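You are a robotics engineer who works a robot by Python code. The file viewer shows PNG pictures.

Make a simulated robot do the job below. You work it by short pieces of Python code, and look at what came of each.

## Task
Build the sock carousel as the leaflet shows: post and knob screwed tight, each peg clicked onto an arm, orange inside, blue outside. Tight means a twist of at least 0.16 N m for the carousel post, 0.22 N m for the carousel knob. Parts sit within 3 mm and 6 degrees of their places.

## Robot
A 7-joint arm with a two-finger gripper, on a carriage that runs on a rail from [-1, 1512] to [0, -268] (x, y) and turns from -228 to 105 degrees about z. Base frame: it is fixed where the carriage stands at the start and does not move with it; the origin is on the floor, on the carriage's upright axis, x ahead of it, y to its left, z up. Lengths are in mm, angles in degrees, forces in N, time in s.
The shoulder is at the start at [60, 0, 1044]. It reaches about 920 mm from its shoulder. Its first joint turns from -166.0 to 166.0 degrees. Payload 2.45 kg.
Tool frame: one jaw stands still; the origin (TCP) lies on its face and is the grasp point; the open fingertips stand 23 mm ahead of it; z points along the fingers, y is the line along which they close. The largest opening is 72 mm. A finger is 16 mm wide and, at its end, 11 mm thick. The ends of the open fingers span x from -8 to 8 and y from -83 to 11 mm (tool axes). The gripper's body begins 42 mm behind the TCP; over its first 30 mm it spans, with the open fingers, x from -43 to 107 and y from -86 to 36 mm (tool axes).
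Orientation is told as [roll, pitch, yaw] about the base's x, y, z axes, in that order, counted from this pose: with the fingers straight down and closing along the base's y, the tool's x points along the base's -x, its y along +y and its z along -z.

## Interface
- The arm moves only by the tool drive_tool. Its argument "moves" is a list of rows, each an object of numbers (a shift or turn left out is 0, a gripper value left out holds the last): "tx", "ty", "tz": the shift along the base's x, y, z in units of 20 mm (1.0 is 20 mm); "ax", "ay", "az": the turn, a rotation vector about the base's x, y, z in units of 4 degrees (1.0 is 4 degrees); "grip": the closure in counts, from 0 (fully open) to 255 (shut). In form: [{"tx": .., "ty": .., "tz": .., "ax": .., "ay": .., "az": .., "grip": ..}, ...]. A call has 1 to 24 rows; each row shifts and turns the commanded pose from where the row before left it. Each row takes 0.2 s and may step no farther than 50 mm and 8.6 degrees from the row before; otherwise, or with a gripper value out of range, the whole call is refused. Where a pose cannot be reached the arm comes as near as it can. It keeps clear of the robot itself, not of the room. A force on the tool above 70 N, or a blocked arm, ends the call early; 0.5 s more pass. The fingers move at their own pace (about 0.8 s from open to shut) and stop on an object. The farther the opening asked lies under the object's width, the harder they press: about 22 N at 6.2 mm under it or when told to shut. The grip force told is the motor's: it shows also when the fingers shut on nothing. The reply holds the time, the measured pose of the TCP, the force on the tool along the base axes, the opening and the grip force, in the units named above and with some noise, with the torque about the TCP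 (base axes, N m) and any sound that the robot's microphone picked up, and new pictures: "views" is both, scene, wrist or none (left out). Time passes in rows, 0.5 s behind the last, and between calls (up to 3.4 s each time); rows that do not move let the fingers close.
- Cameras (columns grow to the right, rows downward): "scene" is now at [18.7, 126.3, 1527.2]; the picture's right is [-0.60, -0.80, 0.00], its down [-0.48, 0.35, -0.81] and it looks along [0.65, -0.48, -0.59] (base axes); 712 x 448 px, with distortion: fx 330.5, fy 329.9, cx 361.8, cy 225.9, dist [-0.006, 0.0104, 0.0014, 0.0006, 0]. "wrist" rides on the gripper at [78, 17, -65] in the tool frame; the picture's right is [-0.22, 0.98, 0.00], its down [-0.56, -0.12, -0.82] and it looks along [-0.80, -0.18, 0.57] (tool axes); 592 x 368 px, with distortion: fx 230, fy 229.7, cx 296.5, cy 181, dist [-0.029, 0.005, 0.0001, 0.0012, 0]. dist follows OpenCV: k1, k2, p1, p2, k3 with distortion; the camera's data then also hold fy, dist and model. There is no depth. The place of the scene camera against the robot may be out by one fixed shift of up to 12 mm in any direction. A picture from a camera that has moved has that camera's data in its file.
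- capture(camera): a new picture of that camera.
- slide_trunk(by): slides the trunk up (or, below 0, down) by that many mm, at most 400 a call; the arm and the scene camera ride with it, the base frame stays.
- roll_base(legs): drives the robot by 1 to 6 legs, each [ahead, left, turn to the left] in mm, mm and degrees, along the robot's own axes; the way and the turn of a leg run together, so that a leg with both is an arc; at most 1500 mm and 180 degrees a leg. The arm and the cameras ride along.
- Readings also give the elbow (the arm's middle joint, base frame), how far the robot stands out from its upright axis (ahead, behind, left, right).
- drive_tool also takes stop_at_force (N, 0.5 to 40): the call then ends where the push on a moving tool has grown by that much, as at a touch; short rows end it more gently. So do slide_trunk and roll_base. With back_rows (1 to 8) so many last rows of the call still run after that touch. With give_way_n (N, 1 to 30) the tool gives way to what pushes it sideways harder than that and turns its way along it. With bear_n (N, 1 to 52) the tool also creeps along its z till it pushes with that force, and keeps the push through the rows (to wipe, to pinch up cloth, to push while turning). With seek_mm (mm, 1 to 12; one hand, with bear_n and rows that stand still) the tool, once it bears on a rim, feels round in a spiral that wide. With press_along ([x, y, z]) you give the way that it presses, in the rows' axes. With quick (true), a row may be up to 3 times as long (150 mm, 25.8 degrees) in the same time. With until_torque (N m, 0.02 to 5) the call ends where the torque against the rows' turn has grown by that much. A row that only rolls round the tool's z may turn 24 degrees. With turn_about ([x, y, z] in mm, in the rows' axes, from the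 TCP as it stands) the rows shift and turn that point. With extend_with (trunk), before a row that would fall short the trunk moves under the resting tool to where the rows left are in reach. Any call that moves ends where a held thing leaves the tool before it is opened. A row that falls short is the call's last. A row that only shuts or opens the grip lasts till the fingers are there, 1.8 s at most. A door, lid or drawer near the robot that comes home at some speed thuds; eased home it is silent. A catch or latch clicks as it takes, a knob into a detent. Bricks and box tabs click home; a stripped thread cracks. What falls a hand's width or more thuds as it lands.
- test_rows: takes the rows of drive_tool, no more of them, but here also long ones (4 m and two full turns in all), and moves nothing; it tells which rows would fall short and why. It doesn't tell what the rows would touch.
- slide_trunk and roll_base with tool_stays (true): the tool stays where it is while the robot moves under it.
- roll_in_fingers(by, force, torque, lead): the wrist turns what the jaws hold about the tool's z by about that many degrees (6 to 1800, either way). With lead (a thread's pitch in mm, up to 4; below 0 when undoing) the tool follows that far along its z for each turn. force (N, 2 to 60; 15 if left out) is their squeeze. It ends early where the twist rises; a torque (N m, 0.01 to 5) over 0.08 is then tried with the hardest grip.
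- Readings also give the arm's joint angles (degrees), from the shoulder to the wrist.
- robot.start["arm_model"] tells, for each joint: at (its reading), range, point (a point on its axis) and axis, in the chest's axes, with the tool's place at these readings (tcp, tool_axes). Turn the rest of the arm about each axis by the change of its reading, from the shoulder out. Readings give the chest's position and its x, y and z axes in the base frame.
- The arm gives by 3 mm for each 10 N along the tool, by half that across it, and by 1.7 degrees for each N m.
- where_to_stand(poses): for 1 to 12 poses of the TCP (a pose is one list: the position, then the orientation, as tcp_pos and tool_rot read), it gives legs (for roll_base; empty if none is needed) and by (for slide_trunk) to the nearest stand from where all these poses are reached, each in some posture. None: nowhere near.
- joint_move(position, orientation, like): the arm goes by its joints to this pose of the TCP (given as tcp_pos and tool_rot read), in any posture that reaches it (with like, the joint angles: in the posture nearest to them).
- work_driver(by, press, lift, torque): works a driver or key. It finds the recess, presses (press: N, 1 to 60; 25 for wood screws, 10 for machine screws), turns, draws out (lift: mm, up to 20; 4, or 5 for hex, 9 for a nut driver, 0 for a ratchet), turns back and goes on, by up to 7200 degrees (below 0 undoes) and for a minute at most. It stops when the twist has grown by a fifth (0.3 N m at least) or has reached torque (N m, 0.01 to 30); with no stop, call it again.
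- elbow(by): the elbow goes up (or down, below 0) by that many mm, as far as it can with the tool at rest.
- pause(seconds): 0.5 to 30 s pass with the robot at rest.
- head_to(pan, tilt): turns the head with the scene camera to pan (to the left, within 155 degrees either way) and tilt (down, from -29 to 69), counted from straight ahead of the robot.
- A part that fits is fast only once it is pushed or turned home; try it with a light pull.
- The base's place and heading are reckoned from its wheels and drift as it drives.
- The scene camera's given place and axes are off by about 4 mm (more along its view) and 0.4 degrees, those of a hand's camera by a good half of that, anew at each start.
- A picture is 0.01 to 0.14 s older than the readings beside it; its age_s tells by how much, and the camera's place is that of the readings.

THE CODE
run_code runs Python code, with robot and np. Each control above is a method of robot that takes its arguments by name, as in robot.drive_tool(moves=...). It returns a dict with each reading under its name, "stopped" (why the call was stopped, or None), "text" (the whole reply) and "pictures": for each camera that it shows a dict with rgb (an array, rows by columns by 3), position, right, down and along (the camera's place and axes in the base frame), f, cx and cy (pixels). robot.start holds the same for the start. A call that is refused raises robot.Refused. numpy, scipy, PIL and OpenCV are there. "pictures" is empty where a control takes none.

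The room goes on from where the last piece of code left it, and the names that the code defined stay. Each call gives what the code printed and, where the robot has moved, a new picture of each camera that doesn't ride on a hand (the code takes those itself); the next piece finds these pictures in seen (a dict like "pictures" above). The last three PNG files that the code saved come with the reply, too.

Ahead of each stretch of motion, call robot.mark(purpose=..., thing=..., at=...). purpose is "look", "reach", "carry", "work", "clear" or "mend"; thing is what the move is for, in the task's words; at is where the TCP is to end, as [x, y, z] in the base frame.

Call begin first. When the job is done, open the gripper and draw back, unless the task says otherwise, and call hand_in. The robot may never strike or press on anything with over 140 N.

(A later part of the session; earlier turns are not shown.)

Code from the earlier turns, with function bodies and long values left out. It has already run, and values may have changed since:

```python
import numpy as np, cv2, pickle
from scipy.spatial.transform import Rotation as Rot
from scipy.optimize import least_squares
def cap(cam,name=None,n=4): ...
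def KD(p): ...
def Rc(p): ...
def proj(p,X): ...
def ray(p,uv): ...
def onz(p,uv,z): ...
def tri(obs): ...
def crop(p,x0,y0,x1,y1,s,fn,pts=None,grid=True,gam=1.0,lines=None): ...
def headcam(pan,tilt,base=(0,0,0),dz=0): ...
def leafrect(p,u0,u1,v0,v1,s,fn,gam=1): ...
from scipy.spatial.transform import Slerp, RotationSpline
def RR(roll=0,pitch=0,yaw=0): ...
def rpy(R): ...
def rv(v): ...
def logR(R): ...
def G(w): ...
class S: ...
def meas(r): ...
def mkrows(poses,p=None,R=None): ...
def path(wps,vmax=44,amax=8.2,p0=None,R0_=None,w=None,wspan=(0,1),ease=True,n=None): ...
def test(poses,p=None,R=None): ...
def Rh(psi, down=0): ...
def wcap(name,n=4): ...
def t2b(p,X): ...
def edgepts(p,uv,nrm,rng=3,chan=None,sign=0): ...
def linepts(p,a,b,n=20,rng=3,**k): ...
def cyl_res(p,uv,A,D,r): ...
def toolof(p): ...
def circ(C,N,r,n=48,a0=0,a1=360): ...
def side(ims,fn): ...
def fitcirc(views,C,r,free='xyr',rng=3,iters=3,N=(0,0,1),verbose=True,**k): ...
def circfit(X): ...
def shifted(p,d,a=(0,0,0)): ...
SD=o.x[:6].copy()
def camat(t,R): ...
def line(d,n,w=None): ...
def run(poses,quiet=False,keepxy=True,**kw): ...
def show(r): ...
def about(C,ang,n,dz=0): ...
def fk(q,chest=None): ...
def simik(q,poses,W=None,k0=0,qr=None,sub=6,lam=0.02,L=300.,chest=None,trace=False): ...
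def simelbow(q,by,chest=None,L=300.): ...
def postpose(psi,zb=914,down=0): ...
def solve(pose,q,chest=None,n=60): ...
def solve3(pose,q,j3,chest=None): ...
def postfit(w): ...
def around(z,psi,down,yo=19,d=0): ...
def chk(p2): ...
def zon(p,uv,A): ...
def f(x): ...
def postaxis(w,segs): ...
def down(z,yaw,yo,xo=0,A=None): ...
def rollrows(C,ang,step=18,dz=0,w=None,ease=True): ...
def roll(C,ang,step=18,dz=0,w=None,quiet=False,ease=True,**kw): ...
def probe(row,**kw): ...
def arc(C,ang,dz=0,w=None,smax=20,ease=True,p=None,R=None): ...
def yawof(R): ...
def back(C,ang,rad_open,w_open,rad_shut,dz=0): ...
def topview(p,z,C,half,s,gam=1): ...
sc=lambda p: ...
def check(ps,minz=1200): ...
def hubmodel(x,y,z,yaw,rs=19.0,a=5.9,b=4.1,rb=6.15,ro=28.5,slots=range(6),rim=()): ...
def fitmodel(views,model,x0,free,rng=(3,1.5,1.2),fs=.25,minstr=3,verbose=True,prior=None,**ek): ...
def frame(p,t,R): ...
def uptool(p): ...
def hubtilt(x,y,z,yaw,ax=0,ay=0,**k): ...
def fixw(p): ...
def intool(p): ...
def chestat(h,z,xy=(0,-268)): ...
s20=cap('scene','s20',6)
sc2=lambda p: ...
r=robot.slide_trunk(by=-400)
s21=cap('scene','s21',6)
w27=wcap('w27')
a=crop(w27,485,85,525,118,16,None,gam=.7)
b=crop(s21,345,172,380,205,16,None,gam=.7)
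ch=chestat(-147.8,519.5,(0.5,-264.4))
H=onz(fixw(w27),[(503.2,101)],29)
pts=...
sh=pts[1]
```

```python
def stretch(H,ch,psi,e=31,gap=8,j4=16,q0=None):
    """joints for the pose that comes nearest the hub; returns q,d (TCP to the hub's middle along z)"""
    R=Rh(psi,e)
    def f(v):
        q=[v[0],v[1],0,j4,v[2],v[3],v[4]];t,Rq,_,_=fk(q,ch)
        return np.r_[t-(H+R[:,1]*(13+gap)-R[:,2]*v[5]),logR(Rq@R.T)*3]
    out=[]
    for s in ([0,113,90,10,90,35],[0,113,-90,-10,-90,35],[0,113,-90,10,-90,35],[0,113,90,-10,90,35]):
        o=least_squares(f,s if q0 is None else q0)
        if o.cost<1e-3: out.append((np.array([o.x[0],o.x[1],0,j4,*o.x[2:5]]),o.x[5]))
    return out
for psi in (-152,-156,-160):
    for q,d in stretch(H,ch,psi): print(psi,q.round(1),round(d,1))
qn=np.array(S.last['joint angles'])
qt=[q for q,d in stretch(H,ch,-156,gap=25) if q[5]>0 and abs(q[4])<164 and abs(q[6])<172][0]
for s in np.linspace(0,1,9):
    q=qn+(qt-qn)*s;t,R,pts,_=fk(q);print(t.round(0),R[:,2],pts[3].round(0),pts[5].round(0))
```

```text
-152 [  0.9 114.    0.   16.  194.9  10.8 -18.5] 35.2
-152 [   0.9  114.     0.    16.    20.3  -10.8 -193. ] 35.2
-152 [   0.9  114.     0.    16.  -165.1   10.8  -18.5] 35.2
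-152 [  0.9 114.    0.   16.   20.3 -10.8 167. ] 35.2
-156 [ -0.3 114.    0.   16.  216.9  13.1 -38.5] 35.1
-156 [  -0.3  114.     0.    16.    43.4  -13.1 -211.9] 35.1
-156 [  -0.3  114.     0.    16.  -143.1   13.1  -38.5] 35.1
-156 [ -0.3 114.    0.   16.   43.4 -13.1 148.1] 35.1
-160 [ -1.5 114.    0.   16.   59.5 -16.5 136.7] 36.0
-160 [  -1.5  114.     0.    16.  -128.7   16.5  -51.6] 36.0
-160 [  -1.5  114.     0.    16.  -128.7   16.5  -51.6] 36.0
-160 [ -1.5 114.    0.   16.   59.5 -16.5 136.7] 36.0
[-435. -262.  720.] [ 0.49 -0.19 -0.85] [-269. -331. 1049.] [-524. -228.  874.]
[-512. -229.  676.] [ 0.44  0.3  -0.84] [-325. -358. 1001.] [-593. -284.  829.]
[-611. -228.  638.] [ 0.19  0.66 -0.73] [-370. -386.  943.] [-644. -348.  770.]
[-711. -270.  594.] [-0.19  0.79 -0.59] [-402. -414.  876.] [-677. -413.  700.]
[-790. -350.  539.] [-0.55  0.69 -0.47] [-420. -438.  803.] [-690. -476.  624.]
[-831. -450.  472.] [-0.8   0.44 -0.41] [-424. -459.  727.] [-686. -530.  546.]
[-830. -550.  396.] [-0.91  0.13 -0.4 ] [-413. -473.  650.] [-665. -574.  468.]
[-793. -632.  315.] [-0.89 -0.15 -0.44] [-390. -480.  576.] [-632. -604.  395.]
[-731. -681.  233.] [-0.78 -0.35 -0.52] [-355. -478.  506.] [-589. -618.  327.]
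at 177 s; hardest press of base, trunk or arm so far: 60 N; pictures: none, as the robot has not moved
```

```python
print('cab corner',onz(fixw(w27),[(332,194),(360,236),(205,247)],0), onz(sc2(s21),[(575,250),(711,290),(520,143)],0))
GP=np.array([[0,0,23],[0,-83,23],[107,36,-42],[107,-86,-42],[-43,36,-42],[-43,-86,-42],[100,17,-90]])
def sweep(qs,ch=None,n=12):
    out=[]
    for a,b in zip(qs[:-1],qs[1:]):
        for s in np.linspace(0,1,n):
            t,R,pts,_=fk(np.array(a)+(np.array(b)-a)*s,ch);out.append(t+GP@R.T)
    X=np.concatenate(out)
    dcab=np.hypot(np.maximum(X[:,0]+750,0),np.maximum(-150-X[:,1],0))
    return dict(cab=dcab.min().round(0),xmin=X[:,0].min().round(0),zmin=X[:,2].min().round(0))
sol=stretch(H,ch,-158,gap=25)
for q,d in sol: print(q.round(1),d,sweep([qn,q]))
qt=[q for q,d in sol if q[5]>0 and abs(q[4])<164 and abs(q[6])<172][0]
t0,R0_,_,_=fk(qn)
ps=path([([-470,-520,520],rv([0,0,-175])@rv([0,10,0])@RR(0,0,-60))],p0=t0,R0_=R0_)
for q1 in ([0,50,-10,100,-70,60,-40],[-5,55,-10,95,-80,55,-45]):
    print(q1,fk(q1)[0].round(0),sweep([qn,q1,qt]))
```

```text
cab corner [[ -787.53  -118.74     0.  ]
 [-1019.26  -128.13    -0.  ]
 [ -752.83   543.98     0.  ]] [[ -783.2    155.29     0.  ]
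 [ -780.12   613.79     0.  ]
 [-1308.44  -107.48     0.  ]]
[  0.7 114.1   0.   16.   46.7 -13.8 145.7] 32.76345329654683 {'cab': np.float64(186.0), 'xmin': np.float64(-787.0), 'zmin': np.float64(218.0)}
[   0.7  114.1    0.    16.  -140.1   13.8  -41.2] 32.78084165557533 {'cab': np.float64(75.0), 'xmin': np.float64(-894.0), 'zmin': np.float64(218.0)}
[   0.7  114.1    0.    16.  -140.1   13.8  -41.2] 32.78084165557537 {'cab': np.float64(75.0), 'xmin': np.float64(-894.0), 'zmin': np.float64(218.0)}
[  0.7 114.1   0.   16.   46.7 -13.8 145.7] 32.763453296544355 {'cab': np.float64(186.0), 'xmin': np.float64(-787.0), 'zmin': np.float64(218.0)}
[0, 50, -10, 100, -70, 60, -40] [-575. -398.  557.] {'cab': np.float64(187.0), 'xmin': np.float64(-807.0), 'zmin': np.float64(218.0)}
[-5, 55, -10, 95, -80, 55, -45] [-609. -465.  535.] {'cab': np.float64(177.0), 'xmin': np.float64(-787.0), 'zmin': np.float64(218.0)}
at 177 s; hardest press of base, trunk or arm so far: 60 N; pictures: none, as the robot has not moved
```

```python
def jmove(q,quiet=False):
    t,R,_,_=fk(q)
    r=robot.joint_move(position=t.tolist(),orientation=rpy(R).tolist(),like=[float(x) for x in q]);S.last=r;S.log.append(r);S.p,S.R=t,R
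    if not quiet: show(r);print('   err',meas(r)[0]-t,logR(meas(r)[1]@R.T),r['elbow'],r['chest position'])
    return r
r=jmove([-5,55,-10,95,-80,55,-45])
if not r['stopped']:
    r=jmove(qt)
    w28=wcap('w28');crop(w28,0,0,592,368,2,'a.png',gam=.8)
```

```text
clock 179.1 | tcp_po [-609.5, -465.8, 534.8] | tool_r [-13.4, 49.0, -70.3] | force [-0.1, 0.0, -0.4] | torque [0.0, 0.01, -0.02] | grip_w 71.8 | grip_f 0.1 | joint  [-6.0, 54.8, -11.6, 95.0, -78.1, 54.3, -46.1]
   > hardest press of base, trunk or arm so far: 60 N
   > stops so far: 1
   err [-0.33 -0.99 -0.2 ] [ 0.14 -0.11 -0.08] [-333.4, -510.6, 904.6] [-0.2, -265.3, 703.2]
clock 183.0 | tcp_po [-730.4, -682.3, 231.3] | tool_r [0.2, 59.1, 22.1] | force [1.4, -0.3, -0.2] | torque [-0.01, 0.0, 0.01] | grip_w 71.8 | grip_f 0.1 | joint  [-0.1, 115.5, -6.2, 13.0, -130.5, 11.8, -43.5]
   > hardest press of base, trunk or arm so far: 60 N
   > stops so far: 1
   err [0.24 0.54 1.72] [ 0.06  0.13 -0.01] [-348.7, -480.0, 496.4] [0.5, -265.0, 705.0]
at 183 s; hardest press of base, trunk or arm so far: 60 N; pictures: scene, a.png
```

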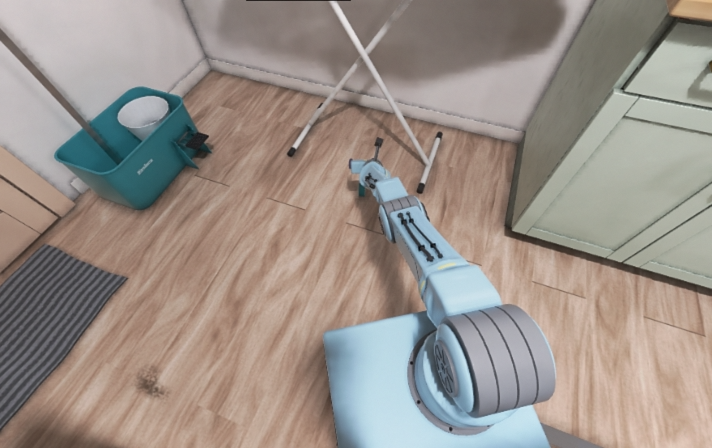

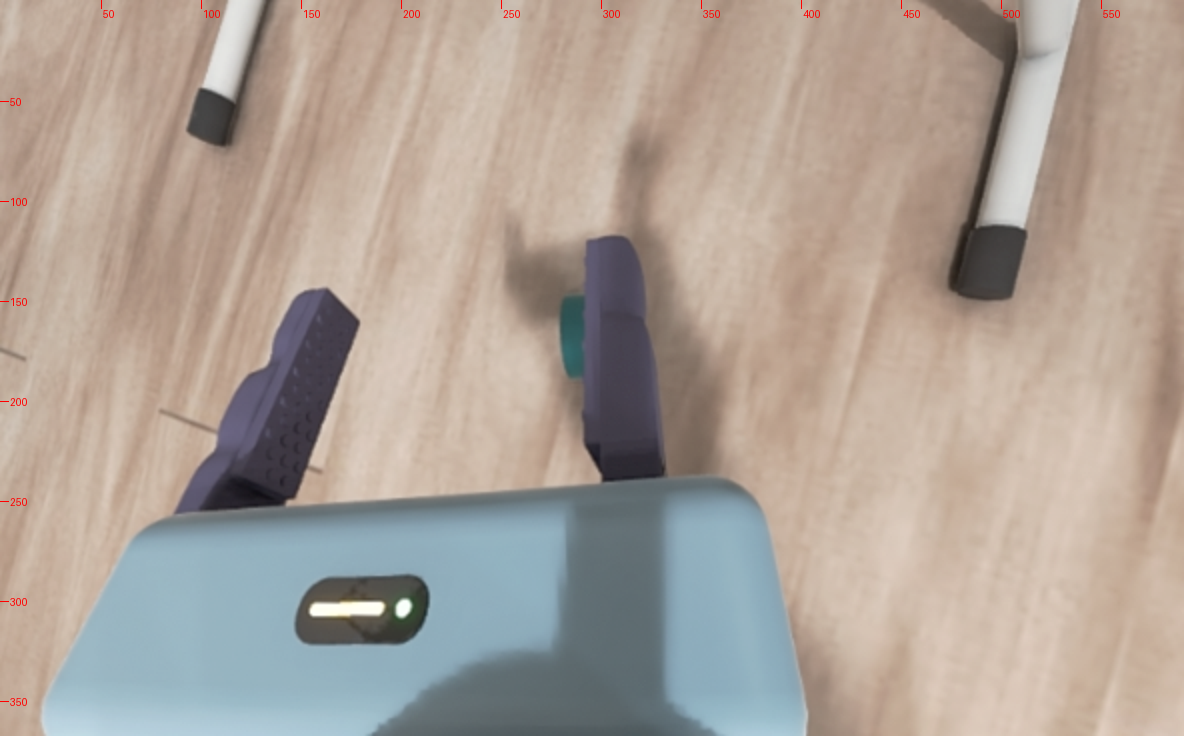

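```python
def hubside(H,az):
    n=np.array([np.sin(np.radians(az)),-np.cos(np.radians(az)),0]);return [circ(H+s*13*n,n,29) for s in(-1,1)]
f28=fixw(w28)
a=crop(w28,260,130,320,205,9,None,lines=[proj(f28,c) for c in hubside(H,-160)])
print((H-f28['t']+[0,0,187])@f28['R'])
r=robot.slide_trunk(by=-120,stop_at_force=10);show(r);S.last=r;print(r['trunk travel left (down, up)'],r['chest position'])
S.p,S.R=meas(r)
w29=wcap('w29');f29=fixw(w29)
b=crop(w29,180,40,360,220,4,None,lines=[proj(f29,c) for c in hubside(H,-160)]);side([a,b],'a.png')
```

```text
[  2.69 -37.56  30.23]
clock 191.2 | tcp_po [-730.5, -682.7, 109.7] | tool_r [0.0, 59.1, 22.1] | force [-0.6, -0.4, -0.2] | torque [0.0, 0.0, -0.01] | grip_w 71.8 | grip_f 0.0 | joint  [0.5, 115.5, -1.0, 12.8, -133.3, 12.3, -46.5]
   > hardest press of base, trunk or arm so far: 60 N
   > stops so far: 1
[-67.0, 523.0] [0.2, -265.8, 583.2]
at 191 s; hardest press of base, trunk or arm so far: 60 N; pictures: scene, a.png
```

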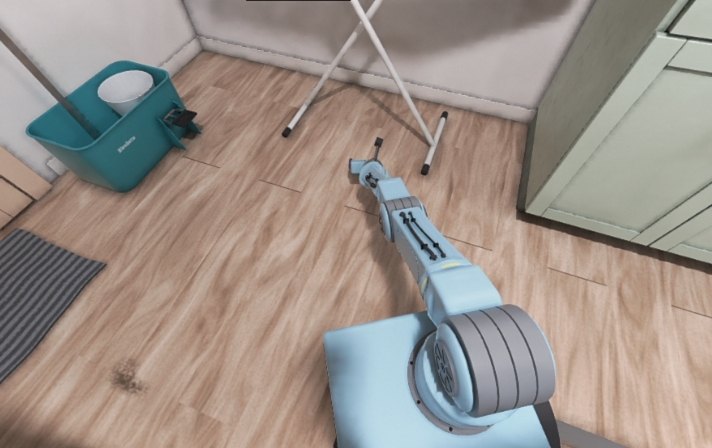

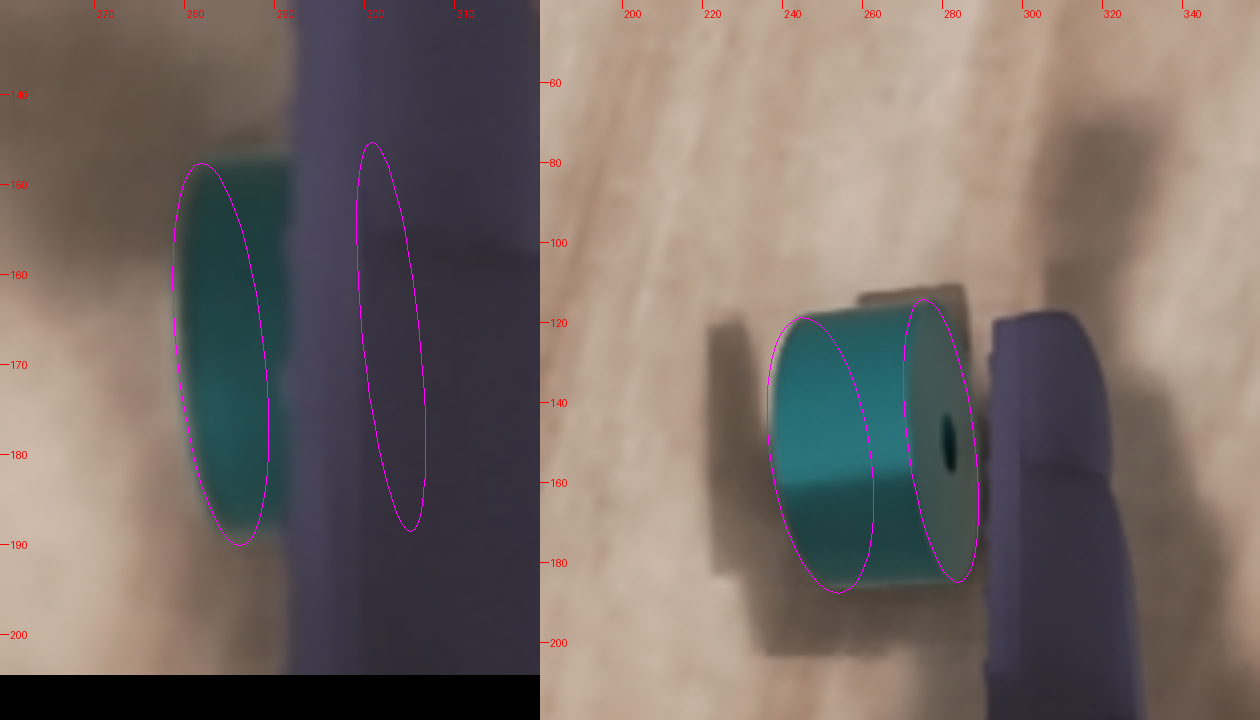

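```python
def hubedge(x,y,az,t=13.0):
    n=np.array([np.sin(np.radians(az)),-np.cos(np.radians(az)),0]);u=np.array([-n[1],n[0],0]);Pn=[];Tn=[]
    for s,angs in ((1,np.arange(0,360,10)),(-1,np.arange(20,160,10))):
        for a in np.radians(angs): Pn.append(np.array([x,y,29])+s*t*n+29*(np.cos(a)*u+np.sin(a)*np.array([0,0,1.])));Tn.append(-np.sin(a)*u+np.cos(a)*np.array([0,0,1.]))
    return np.array(Pn),np.array(Tn)
hx,e=fitmodel([(f29,{},None)],hubedge,dict(x=H[0],y=H[1],az=-160,t=13),['x','y','az','t'],minstr=2)
H=np.array([hx['x'],hx['y'],29]);Rg=Rh(-159.5,31)
tp=H+Rg[:,1]*(hx['t']+2.0)-Rg[:,2]*37.3+[0,0,66]
qn=np.array(S.last['joint angles']);t0,_,_,_=fk(qn);print(t0-f29['t'],t0-S.last['tcp_pos'])
qg=solve3((tp,Rg),[1,108,0,28,-140,18,-40],0);print(qg)
r=jmove(qg)
w30=wcap('w30');f30=fixw(w30);hx,e=fitmodel([(f30,{},lambda uv,P:uv[:,0]<288)],hubedge,hx,['x','y'],minstr=2)
H=np.array([hx['x'],hx['y'],29]);print((H-f30['t']+[0,0,66])@f30['R'],r['trunk travel left (down, up)'])
crop(w30,180,40,360,220,4,'a.png',lines=[proj(f30,c) for c in hubside(H,hx['az'])])
```

```text
{'x': -741.8, 'y': -727.83, 'az': -162.43, 't': 12.87} med 0.12 n 50
[-0.11 -0.59  1.37] [ 0.1  -1.86  0.29]
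[  -1.81  111.13    0.     21.98 -138.85   18.66  -42.38]
clock 192.2 | tcp_po [-715.9, -702.4, 115.5] | tool_r [0.0, 59.0, 20.5] | force [0.6, 0.3, 0.5] | torque [-0.01, 0.01, -0.02] | grip_w 71.8 | grip_f 0.1 | joint  [-2.3, 111.3, -1.9, 21.7, -137.6, 18.3, -41.3]
   > hardest press of base, trunk or arm so far: 60 N
   > stops so far: 1
   err [1.16 0.3  1.29] [ 0. -0. -0.] [-351.9, -506.0, 401.5] [0.2, -265.8, 583.2]
{'x': -740.62, 'y': -726.75} med 0.04 n 14
[ -0.01 -13.52  37.79] [-67.0, 523.0]
at 192 s; hardest press of base, trunk or arm so far: 60 N; pictures: scene, a.png
```

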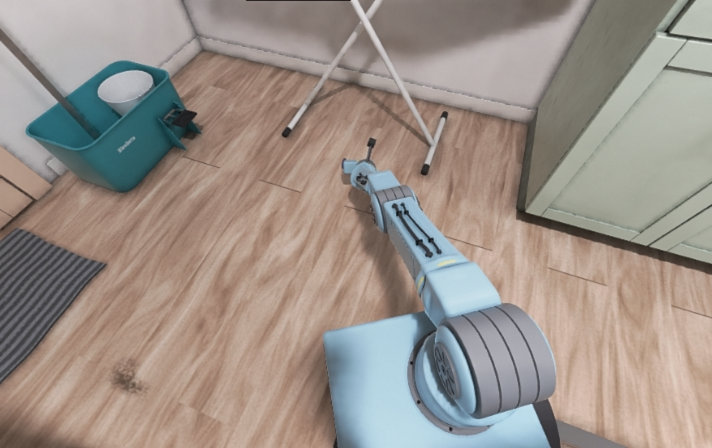

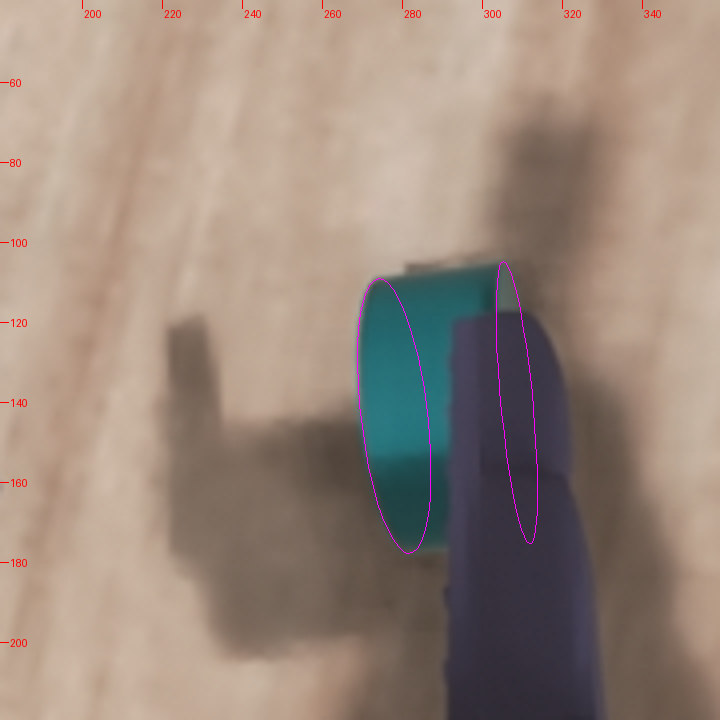

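```python
r=run([(S.p+S.R[:,1]*1.3,S.R,42)],quiet=True)
r=robot.slide_trunk(by=-66,stop_at_force=4);show(r);S.last=r;print(r['trunk travel left (down, up)'])
S.p=S.p+[0,0,-66]
w31=wcap('w31');f31=fixw(w31)
hx,e=fitmodel([(f31,{},lambda uv,P:(uv[:,0]<288)|(uv[:,1]<112))],hubedge,hx,['x','y','az'],minstr=2)
H=np.array([hx['x'],hx['y'],29]);print((H-f31['t'])@f31['R'])
crop(w31,180,20,360,220,4,'a.png',lines=[proj(f31,c) for c in hubside(H,hx['az'])])
```

```text
clock 197.6 | tcp_po [-716.4, -702.6, 49.3] | tool_r [0.1, 59.2, 20.6] | force [-0.5, 1.4, 0.4] | torque [-0.02, 0.01, -0.01] | grip_w 42.1 | grip_f 0.0 | joint  [-1.8, 112.1, 0.1, 20.0, -136.6, 17.8, -44.5]
   > hardest press of base, trunk or arm so far: 60 N
   > stops so far: 1
[-1.0, 589.0]
{'x': -741.8, 'y': -727.35, 'az': -162.44} med 0.06 n 35
[ -0.23 -14.66  36.35]
at 198 s; hardest press of base, trunk or arm so far: 60 N; pictures: scene, a.png
```

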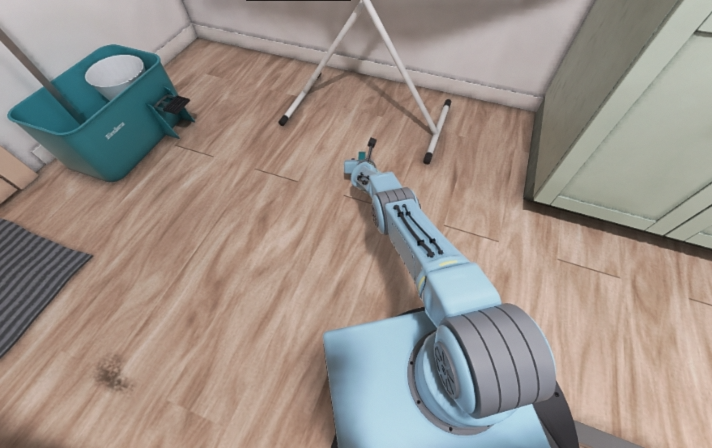

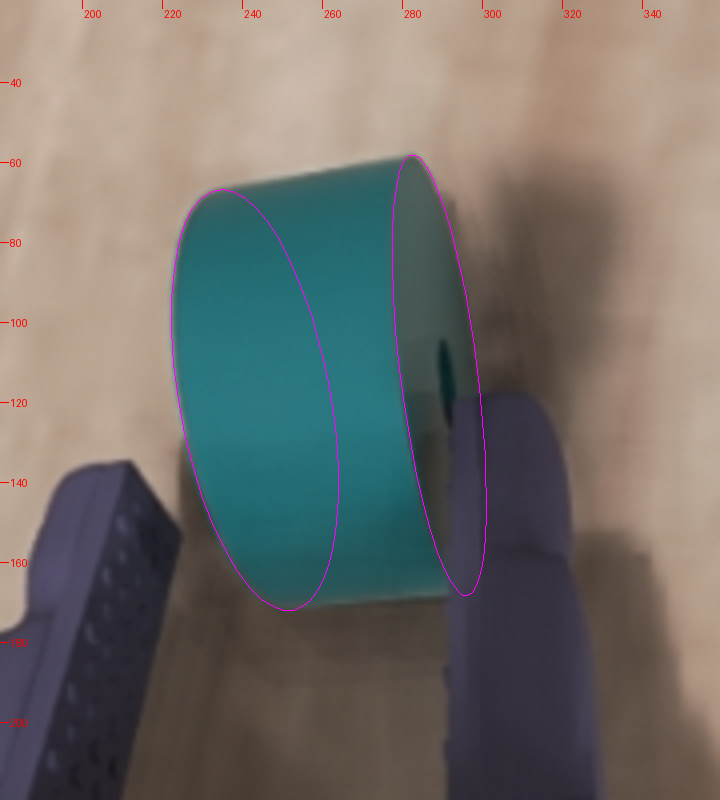

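```python
p=S.p-S.R[:,1]*1.8-S.R[:,2]*0.6
r=run([(p,S.R,33),(p,S.R,27),(p,S.R,0)])
w32=wcap('w32')
r=robot.slide_trunk(by=45);show(r);S.last=r;S.p=S.p+[0,0,45]
w33=wcap('w33')
side([crop(w,200,40,330,190,5,None,gam=.8) for w in (w32,w33)],'a.png')
```

```text
clock 198.7 | tcp_po [-716.2, -703.7, 48.4] | tool_r [-0.2, 59.2, 20.5] | force [0.2, 0.2, -0.1] | torque [-0.01, -0.02, -0.01] | grip_w 25.5 | grip_f 21.8 | joint  [-2.0, 111.7, -0.1, 21.0, -137.6, 18.4, -43.3]
   > mean force: [-0.2, -0.15, -0.22]
   > joints allow a turn about the tool's z of: [240.0, -180.0]
   > hardest press of base, trunk or arm so far: 60 N
   > stops so far: 1
   err [ 0.21 -0.71 -0.12] [-0.17  0.15  0.17]
clock 199.9 | tcp_po [-716.3, -704.3, 92.5] | tool_r [0.0, 58.9, 20.6] | force [0.2, 0.0, -0.2] | torque [0.01, -0.03, 0.0] | grip_w 25.5 | grip_f 22.4 | joint  [-2.3, 111.5, -1.3, 21.4, -137.4, 18.3, -42.2]
   > hardest press of base, trunk or arm so far: 60 N
   > stops so far: 1
at 200 s; hardest press of base, trunk or arm so far: 60 N; pictures: scene, a.png
```

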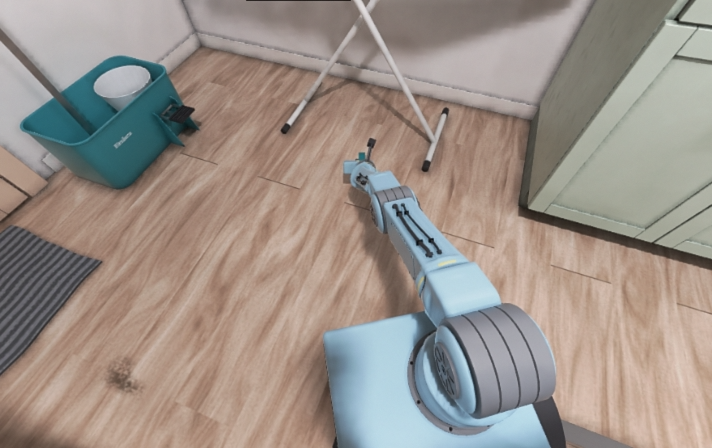

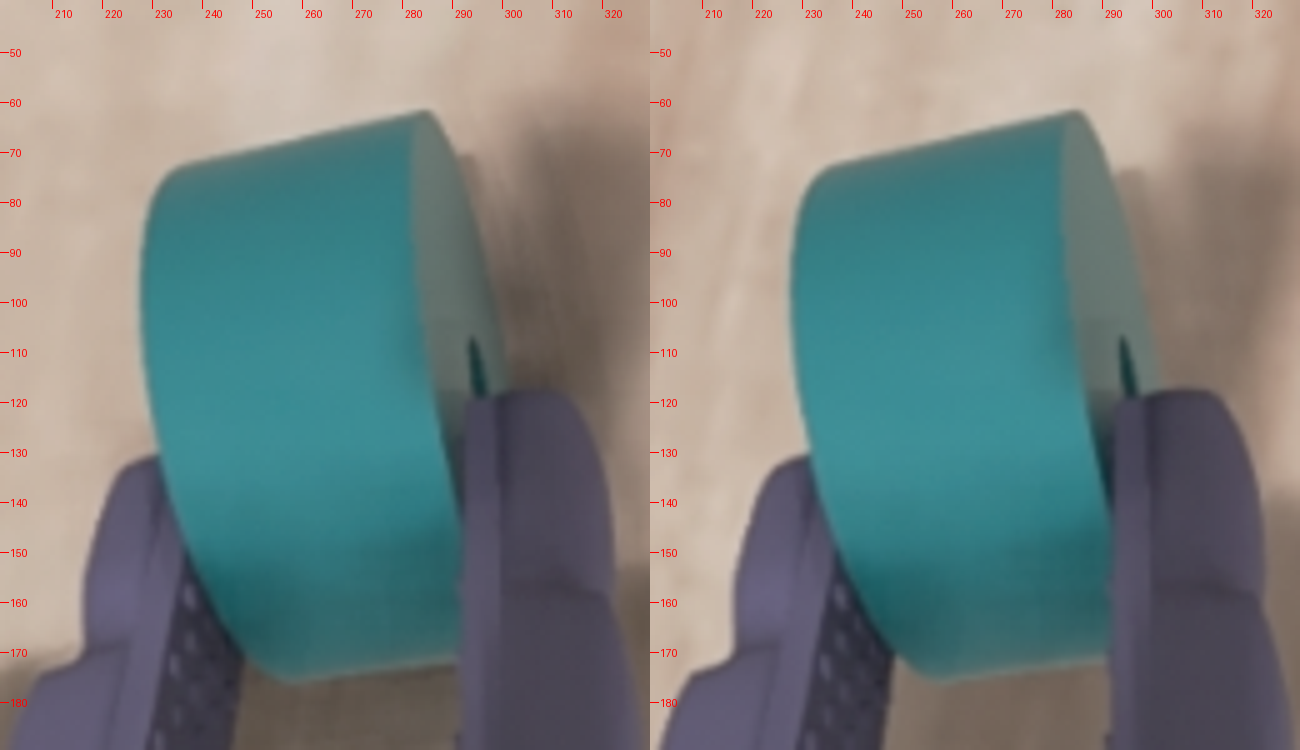

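```python
def Rs(psi):  # level tool at azimuth psi, fixed jaw underneath
    c,s=np.cos(np.radians(psi)),np.sin(np.radians(psi));return np.array([[s,0,c],[-c,0,s],[0,-1,0.]])
chT=chestat(-27.1,1103,(0,-265.5))
qP=solve3((np.array([555,-215,1150.]),Rs(100)),[0,45,25,100,45,95,-80],20,chest=chT);print(qP)
qn=np.array(S.last['joint angles']);chL=dict(S.last);chL['chest position']=[0,-265.8,563+200]
for s in np.linspace(0,1,9):
    q=qn+(qP-qn)*s;t,R,pts,_=fk(q,chL);print(t.round(0),R[:,2],R[:,1],pts[3].round(0))
print(sweep([qn,qP],chL))
def hubin(x,z,t=12.9):
    Pn=[];Tn=[]
    for y,r_,angs in ((0,29,np.arange(-100,110,10)),(-2*t,29,np.arange(-70,70,10)),(0,6.19,np.arange(-20,170,20))):
        for a in np.radians(angs): Pn.append([x+r_*np.cos(a),y+0.15,z+r_*np.sin(a)]);Tn.append([-np.sin(a),0,np.cos(a)])
    return np.array(Pn),np.array(Tn)
def hubin2(x,y,z,ax=0,az=0):
    Pn,Tn=hubin(0,0);M=rv([ax,0,az]);return Pn@M.T+[x,y,z],Tn@M.T
hi,e=fitmodel([(intool(w33),{},lambda uv,P:(uv[:,0]<289)|(uv[:,1]<115))],hubin2,dict(x=0,y=0,z=35,ax=0,az=0),['x','y','z','ax','az'],minstr=2)
crop(w33,200,40,330,190,6,'a.png',pts=proj(intool(w33),hubin2(**hi)[0]))
```

```text
[ -3.08  44.67  20.    96.98  29.28 112.93  94.99]
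[-715. -705.  293.] [-0.8  -0.3  -0.51] [-0.35  0.94 -0.  ] [-351. -503.  579.]
[-734. -683.  339.] [-0.84 -0.09 -0.53] [ 0.24  0.83 -0.51] [-369. -518.  633.]
[-718. -657.  371.] [-0.75  0.15 -0.65] [ 0.66  0.23 -0.71] [-379. -528.  691.]
[-665. -642.  397.] [-0.49  0.31 -0.81] [ 0.67 -0.46 -0.58] [-383. -533.  750.]
[-580. -648.  432.] [-0.12  0.34 -0.93] [ 0.27 -0.89 -0.36] [-380. -534.  810.]
[-479. -673.  490.] [ 0.3   0.24 -0.92] [-0.24 -0.92 -0.32] [-369. -530.  869.]
[-378. -709.  578.] [ 0.67  0.06 -0.74] [-0.54 -0.64 -0.54] [-352. -520.  925.]
[-295. -744.  689.] [ 0.9  -0.16 -0.41] [-0.44 -0.29 -0.85] [-327. -506.  978.]
[-241. -769.  810.] [ 0.94 -0.35 -0.  ] [ 0.  0. -1.] [-297. -488. 1026.]
{'cab': np.float64(390.0), 'xmin': np.float64(-790.0), 'zmin': np.float64(277.0)}
{'x': -1.77, 'y': 0.22, 'z': 34.79, 'ax': 0.09, 'az': -0.14} med 0.09 n 37
at 200 s; hardest press of base, trunk or arm so far: 60 N; pictures: a.png
```

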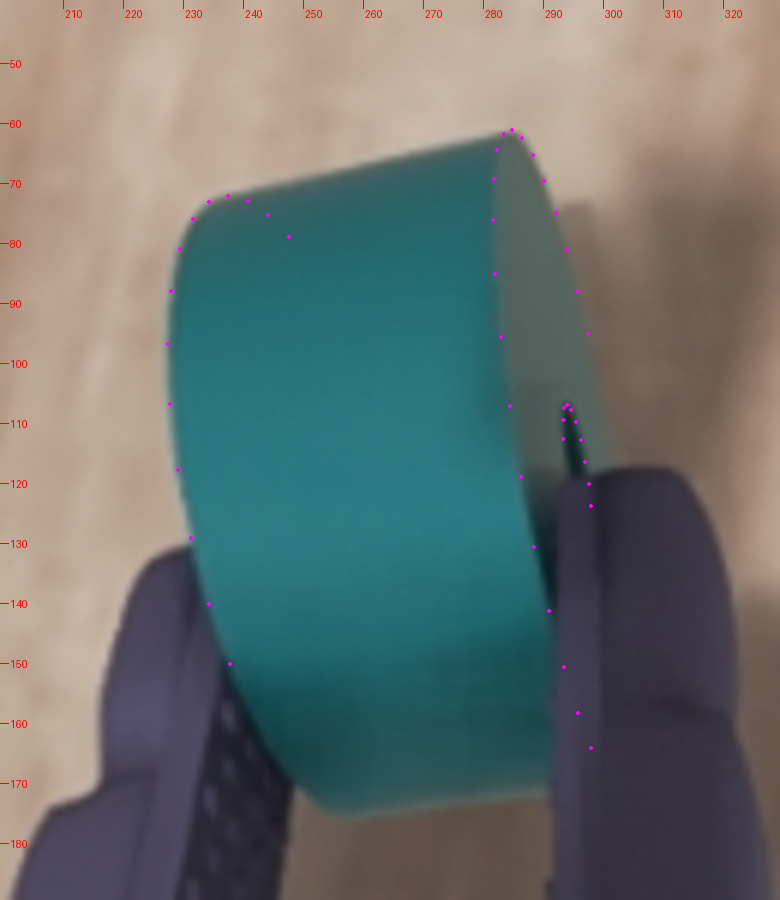

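```python
robot.mark(purpose='mend',thing='carousel hub',at=[555,-215,1150])
r=robot.slide_trunk(by=200);S.last=r
r=jmove(qP)
if not r['stopped'] and r['grip_width']>24:
    r=robot.slide_trunk(by=min(400,r['trunk travel left (down, up)'][1]-4));show(r);S.last=r;print(r['chest position'])
w34=wcap('w34');crop(w34,0,0,592,368,2,'a.png')
```

```text
Traceback (most recent call last):
  File "code94", line 4, in <module>
    r=jmove(qP)
  File "code88", line 4, in jmove
    r=robot.joint_move(position=t.tolist(),orientation=rpy(R).tolist(),like=[float(x) for x in q]);S.last=r;S.log.append(r);S.p,S.R=t,R
Refused: it found no way there; nothing moved
at 203 s; hardest press of base, trunk or arm so far: 60 N; pictures: scene
```

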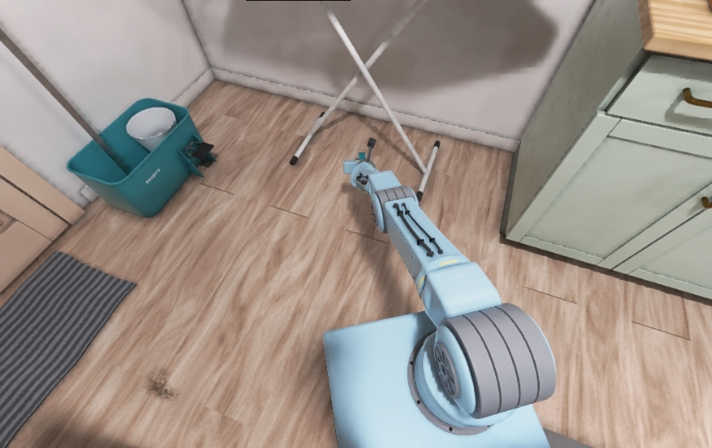

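```python
qn=np.array(S.last['joint angles'])
for s in (0.6,0.4):
    try:
        r=jmove(qn+(qP-qn)*s);break
    except robot.Refused as e: print(s,e)
try: r=jmove(qP)
except robot.Refused as e: print(e)
w34=wcap('w34');crop(w34,0,0,592,368,2,'a.png')
```

```text
0.6 it found no way there; nothing moved
0.4 it found no way there; nothing moved
it found no way there; nothing moved
at 203 s; hardest press of base, trunk or arm so far: 60 N; pictures: scene, a.png
```

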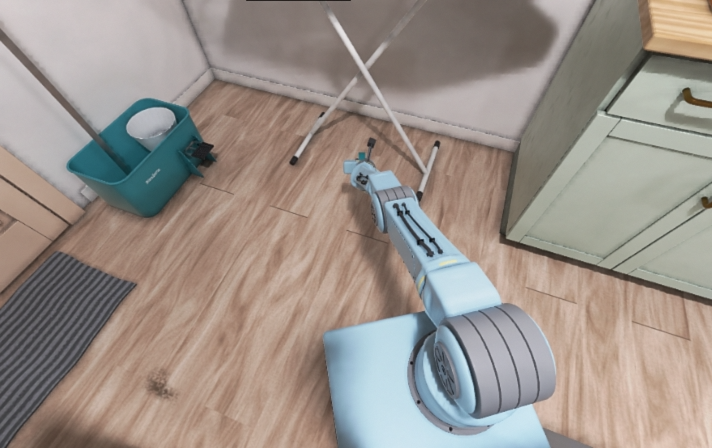

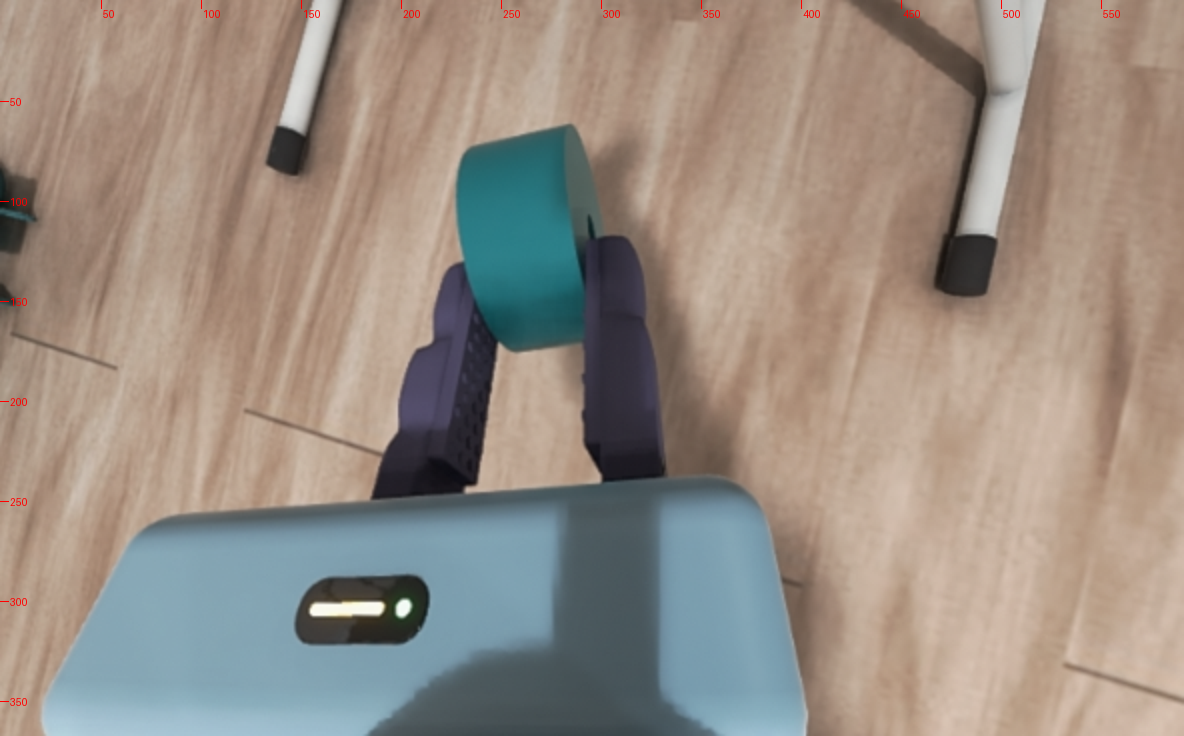

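```python
t0,Rq,_,_=fk(qn);S.p,S.R=t0,Rq
qm=np.array([-2,95,0,45,-100,45,-25.])
qs=[qn+(qm-qn)*s for s in np.linspace(0,1,4)[1:]]+[qm+(qP-qm)*s for s in np.linspace(0,1,9)[1:]]
ps=path([fk(q)[:2] for q in qs],vmax=36,amax=7)
o=simik(qn,ps,sub=3);print(len(ps));print(o[::3].round(0),o[-1].round(0));print(test(ps))
```

```text
46
[[  -2.  111.    1.   22. -136.   20.  -43. -354. -502.  583.    0.]
 [  -1.  106.    5.   30. -129.   29.  -39. -369. -506.  616.    0.]
 [   1.  101.    9.   37. -122.   39.  -34. -382. -506.  648.    0.]
 [   3.   96.   12.   44. -116.   50.  -28. -395. -501.  682.    0.]
 [   4.   93.   16.   48. -110.   58.  -20. -401. -498.  705.    0.]
 [   5.   90.   20.   52. -104.   65.  -10. -406. -494.  728.    0.]
 [   6.   87.   24.   55.  -97.   73.    1. -410. -490.  750.    0.]
 [   8.   84.   29.   60.  -91.   79.   13. -414. -481.  774.    0.]
 [  10.   81.   34.   64.  -84.   85.   27. -418. -471.  797.    0.]
 [  11.   78.   39.   68.  -75.   90.   41. -419. -463.  816.    0.]
 [  13.   76.   44.   73.  -65.   94.   57. -421. -451.  834.    0.]
 [  16.   74.   50.   78.  -53.   94.   75. -423. -437.  853.    0.]
 [  18.   72.   55.   83.  -38.   92.   92. -423. -426.  869.    0.]
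 [  19.   69.   60.   87.  -21.   88.  109. -420. -416.  887.    0.]
 [  20.   67.   64.   92.   -2.   82.  123. -416. -407.  907.    0.]
 [  22.   64.   67.   97.   15.   77.  132. -410. -398.  926.    0.]] [  22.   64.   67.   97.   15.   77.  132. -410. -398.  926.    0.]
every row is in reach
at 203 s; hardest press of base, trunk or arm so far: 60 N; pictures: scene
```

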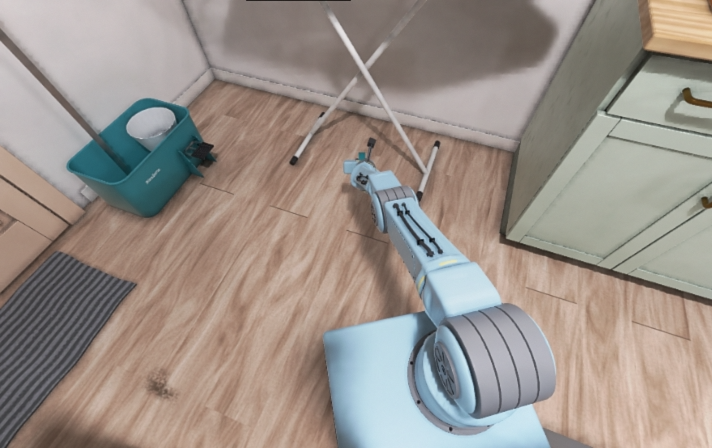

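```python
tE,RE,_,_=fk(qP)
def Rzd(az,e,roll): # tool pointing at azimuth az, e below level, rolled about its own z from camera-on-top
    return Rh(az,e)@rv([0,0,roll])
print(np.linalg.norm(logR(RE@S.R.T)), np.allclose(Rzd(-20.7,0,90),RE,atol=.02))
c={'geo':[(np.array([-520,-720,500.]),Slerp([0,1],Rot.from_matrix([S.R,RE]))(0.5).as_matrix()),(tE,RE)],
   'dn':[(np.array([-650,-660,350.]),Rzd(-165,55,15)),(np.array([-520,-680,450.]),Rzd(-90,75,95)),(np.array([-350,-740,620.]),Rzd(-30,45,115)),(tE,RE)],
   'dn2':[(np.array([-640,-660,340.]),Rzd(-162,62,10)),(np.array([-500,-680,430.]),Rzd(-30,85,150)),(np.array([-350,-740,620.]),Rzd(-20,45,120)),(tE,RE)]}
for k,v in c.items():
    pp=path(v,vmax=36,amax=7.5);o=simik(qn,pp,sub=3);print(k,len(pp),np.abs(o[:,5]).min().round(0),o[:,10].max().round(1));print(o[::4].round(0),o[-1].round(0))
```

```text
130.63523820294978 True
geo 22 3.0 13.9
[[  -1.  104.    2.   37. -159.   22.  -25. -373. -509.  629.    0.]
 [  22.   87.   38.   73. -163.   11.  -52. -447. -394.  752.    0.]
 [  25.   76.   40.   83. -152.  -23.  -40. -445. -372.  833.    0.]
 [  27.   69.   46.   90. -145.  -46.  -27. -434. -362.  884.    0.]
 [  26.   66.   56.   95. -136.  -63.  -15. -425. -366.  909.    0.]
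 [  23.   66.   68.   97. -126.  -74.   -4. -418. -389.  914.    0.]] [  23.   66.   70.   97. -125.  -75.   -3. -417. -394.  913.    0.]
dn 25 8.0 0.0
[[  -2.  105.    1.   33. -145.   21.  -35. -368. -509.  617.    0.]
 [  -5.   84.   -5.   67. -110.    8.  -38. -380. -538.  768.    0.]
 [ -17.   71.  -22.   83. -104.  -35.   -4. -322. -585.  861.    0.]
 [ -15.   58.  -13.   93. -106.  -54.   -7. -308. -557.  943.    0.]
 [ -12.   51.   -3.   94. -108.  -76.   -6. -294. -533.  989.    0.]
 [  -4.   46.   13.   97.  -95.  -92.  -12. -303. -493. 1015.    0.]
 [   2.   46.   28.   97.  -83. -107.  -12. -316. -471. 1018.    0.]] [   2.   46.   28.   97.  -83. -107.  -12. -316. -471. 1018.    0.]
dn2 25 3.0 0.0
[[  -2.  106.    0.   33. -144.   20.  -37. -367. -508.  616.    0.]
 [ -14.   88.  -26.   63. -105.  -14.  -22. -343. -580.  740.    0.]
 [ -24.   77.  -32.   78. -111.  -46.   11. -292. -619.  825.    0.]
 [ -21.   62.  -21.   88. -110.  -63.    2. -286. -591.  918.    0.]
 [ -16.   54.   -8.   89. -108.  -84.   -1. -286. -554.  973.    0.]
 [  -8.   47.    7.   94.  -93.  -98.   -8. -295. -509. 1011.    0.]
 [  -1.   45.   23.   97.  -79. -111.  -11. -304. -481. 1023.    0.]] [  -1.   45.   23.   97.  -79. -111.  -11. -304. -481. 1023.    0.]
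at 203 s; hardest press of base, trunk or arm so far: 60 N; pictures: none, as the robot has not moved
```

```python
ps=path([fk(q)[:2] for q in qs],vmax=40,amax=8.2)
r=run(ps[:20]);print(r['elbow'])
if not r['stopped'] and r['joint angles'][5]>40 and r['grip_width']>24:
    r=run(ps[20:]);print(r['elbow'])
    if not r['stopped']:
        r=robot.elbow(by=1020-r['elbow'][2]);show(r);S.last=r;print(r['elbow'])
        r=robot.slide_trunk(by=min(400,r['trunk travel left (down, up)'][1]-4));show(r);S.last=r;print(r['chest position'])
w34=wcap('w34');crop(w34,0,0,592,368,2,'a.png')
```

```text
clock 207.4 | tcp_po [-586.4, -606.5, 419.9] | tool_r [-27.8, 7.7, -149.5] | force [0.5, 0.1, -0.2] | torque [-0.03, -0.02, 0.01] | grip_w 25.5 | grip_f 21.6 | joint  [7.7, 82.9, 29.0, 60.3, -86.9, 80.9, 16.8]
   > joints allow a turn about the tool's z of: [150.0, -180.0]
   > hardest press of base, trunk or arm so far: 60 N
   > stops so far: 1
   err [ 0.11 -0.63  0.93] [ 0.15 -0.21 -0.2 ]
[-415.0, -480.4, 782.9]
clock 211.7 | tcp_po [-241.4, -767.1, 810.5] | tool_r [-89.7, 0.0, 69.2] | force [-0.4, -0.1, -0.4] | torque [-0.02, 0.01, -0.01] | grip_w 25.5 | grip_f 22.0 | joint  [20.8, 62.2, 64.0, 96.9, 17.2, 78.9, 129.0]
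   > joints allow a turn about the tool's z of: [120.0, -360.0]
   > hardest press of base, trunk or arm so far: 60 N
   > stops so far: 1
   err [-0.79  0.62  1.2 ] [ 0.11  0.28 -0.03]
[-403.5, -403.2, 937.6]
clock 213.4 | tcp_po [-241.7, -767.0, 810.4] | tool_r [-89.6, 0.1, 69.2] | force [-0.3, -0.9, 0.4] | torque [0.02, 0.03, 0.01] | grip_w 25.5 | grip_f 21.8 | joint  [4.2, 47.1, 31.5, 96.9, 28.5, 103.9, 102.7]
   > hardest press of base, trunk or arm so far: 60 N
   > stops so far: 1
[-324.1, -460.9, 1015.2]
clock 218.2 | tcp_po [-241.2, -768.8, 1148.9] | tool_r [-89.6, 0.1, 69.2] | force [-0.2, 0.6, 0.1] | torque [0.0, -0.01, -0.01] | grip_w 25.5 | grip_f 21.7 | joint  [4.0, 47.1, 31.2, 96.8, 28.5, 104.2, 102.5]
   > hardest press of base, trunk or arm so far: 60 N
   > stops so far: 1
[0.5, -265.1, 1103.2]
at 218 s; hardest press of base, trunk or arm so far: 60 N; pictures: scene, a.png
```

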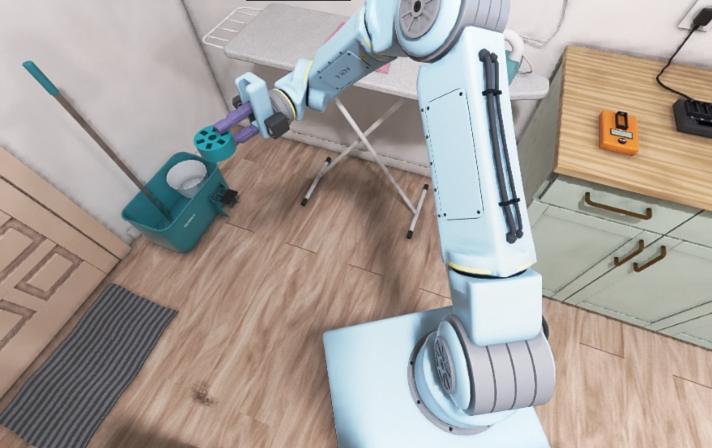

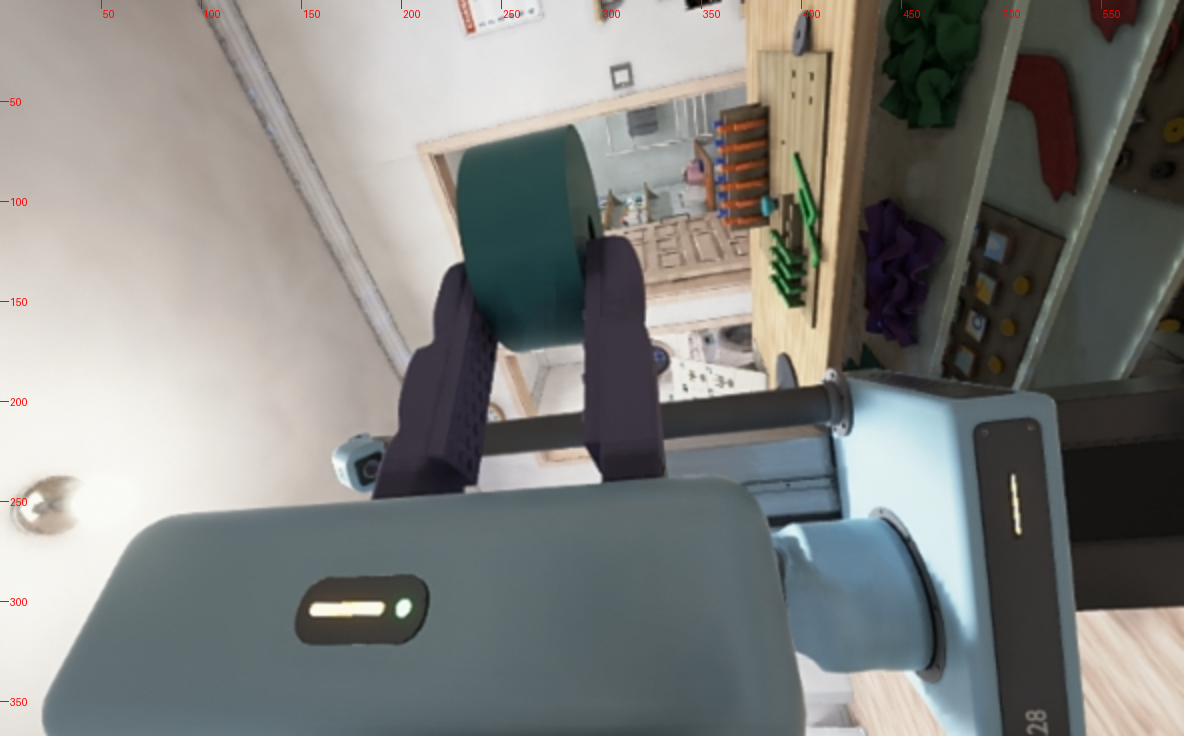

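```python
robot.mark(purpose='carry',thing='carousel hub',at=[543,-122,1068])
r=robot.roll_base(legs=[[0,0,120.5]]);show(r);S.last=r;print(r['robot x, y, heading'],r['chest position'])
r=robot.head_to(pan=8,tilt=48);S.last=r
S.p,S.R=meas(r)
s22=cap('scene','s22',8);w35=wcap('w35');crop(w35,0,0,592,368,2,'a.png');crop(s22,230,170,400,370,5,'b.png')
```

```text
clock 223.4 | tcp_po [556.1, -231.2, 1150.1] | tool_r [-89.7, 0.1, -171.6] | force [-0.6, -0.1, -0.8] | torque [-0.03, 0.01, -0.02] | grip_w 25.5 | grip_f 21.7 | joint  [4.0, 47.0, 31.2, 96.8, 28.5, 104.2, 102.5]
   > hardest press of base, trunk or arm so far: 60 N
   > stops so far: 1
[1.2, -263.3, -28.9] [0.6, -264.9, 1103.3]
at 225 s; hardest press of base, trunk or arm so far: 60 N; pictures: scene, a.png, b.png
```

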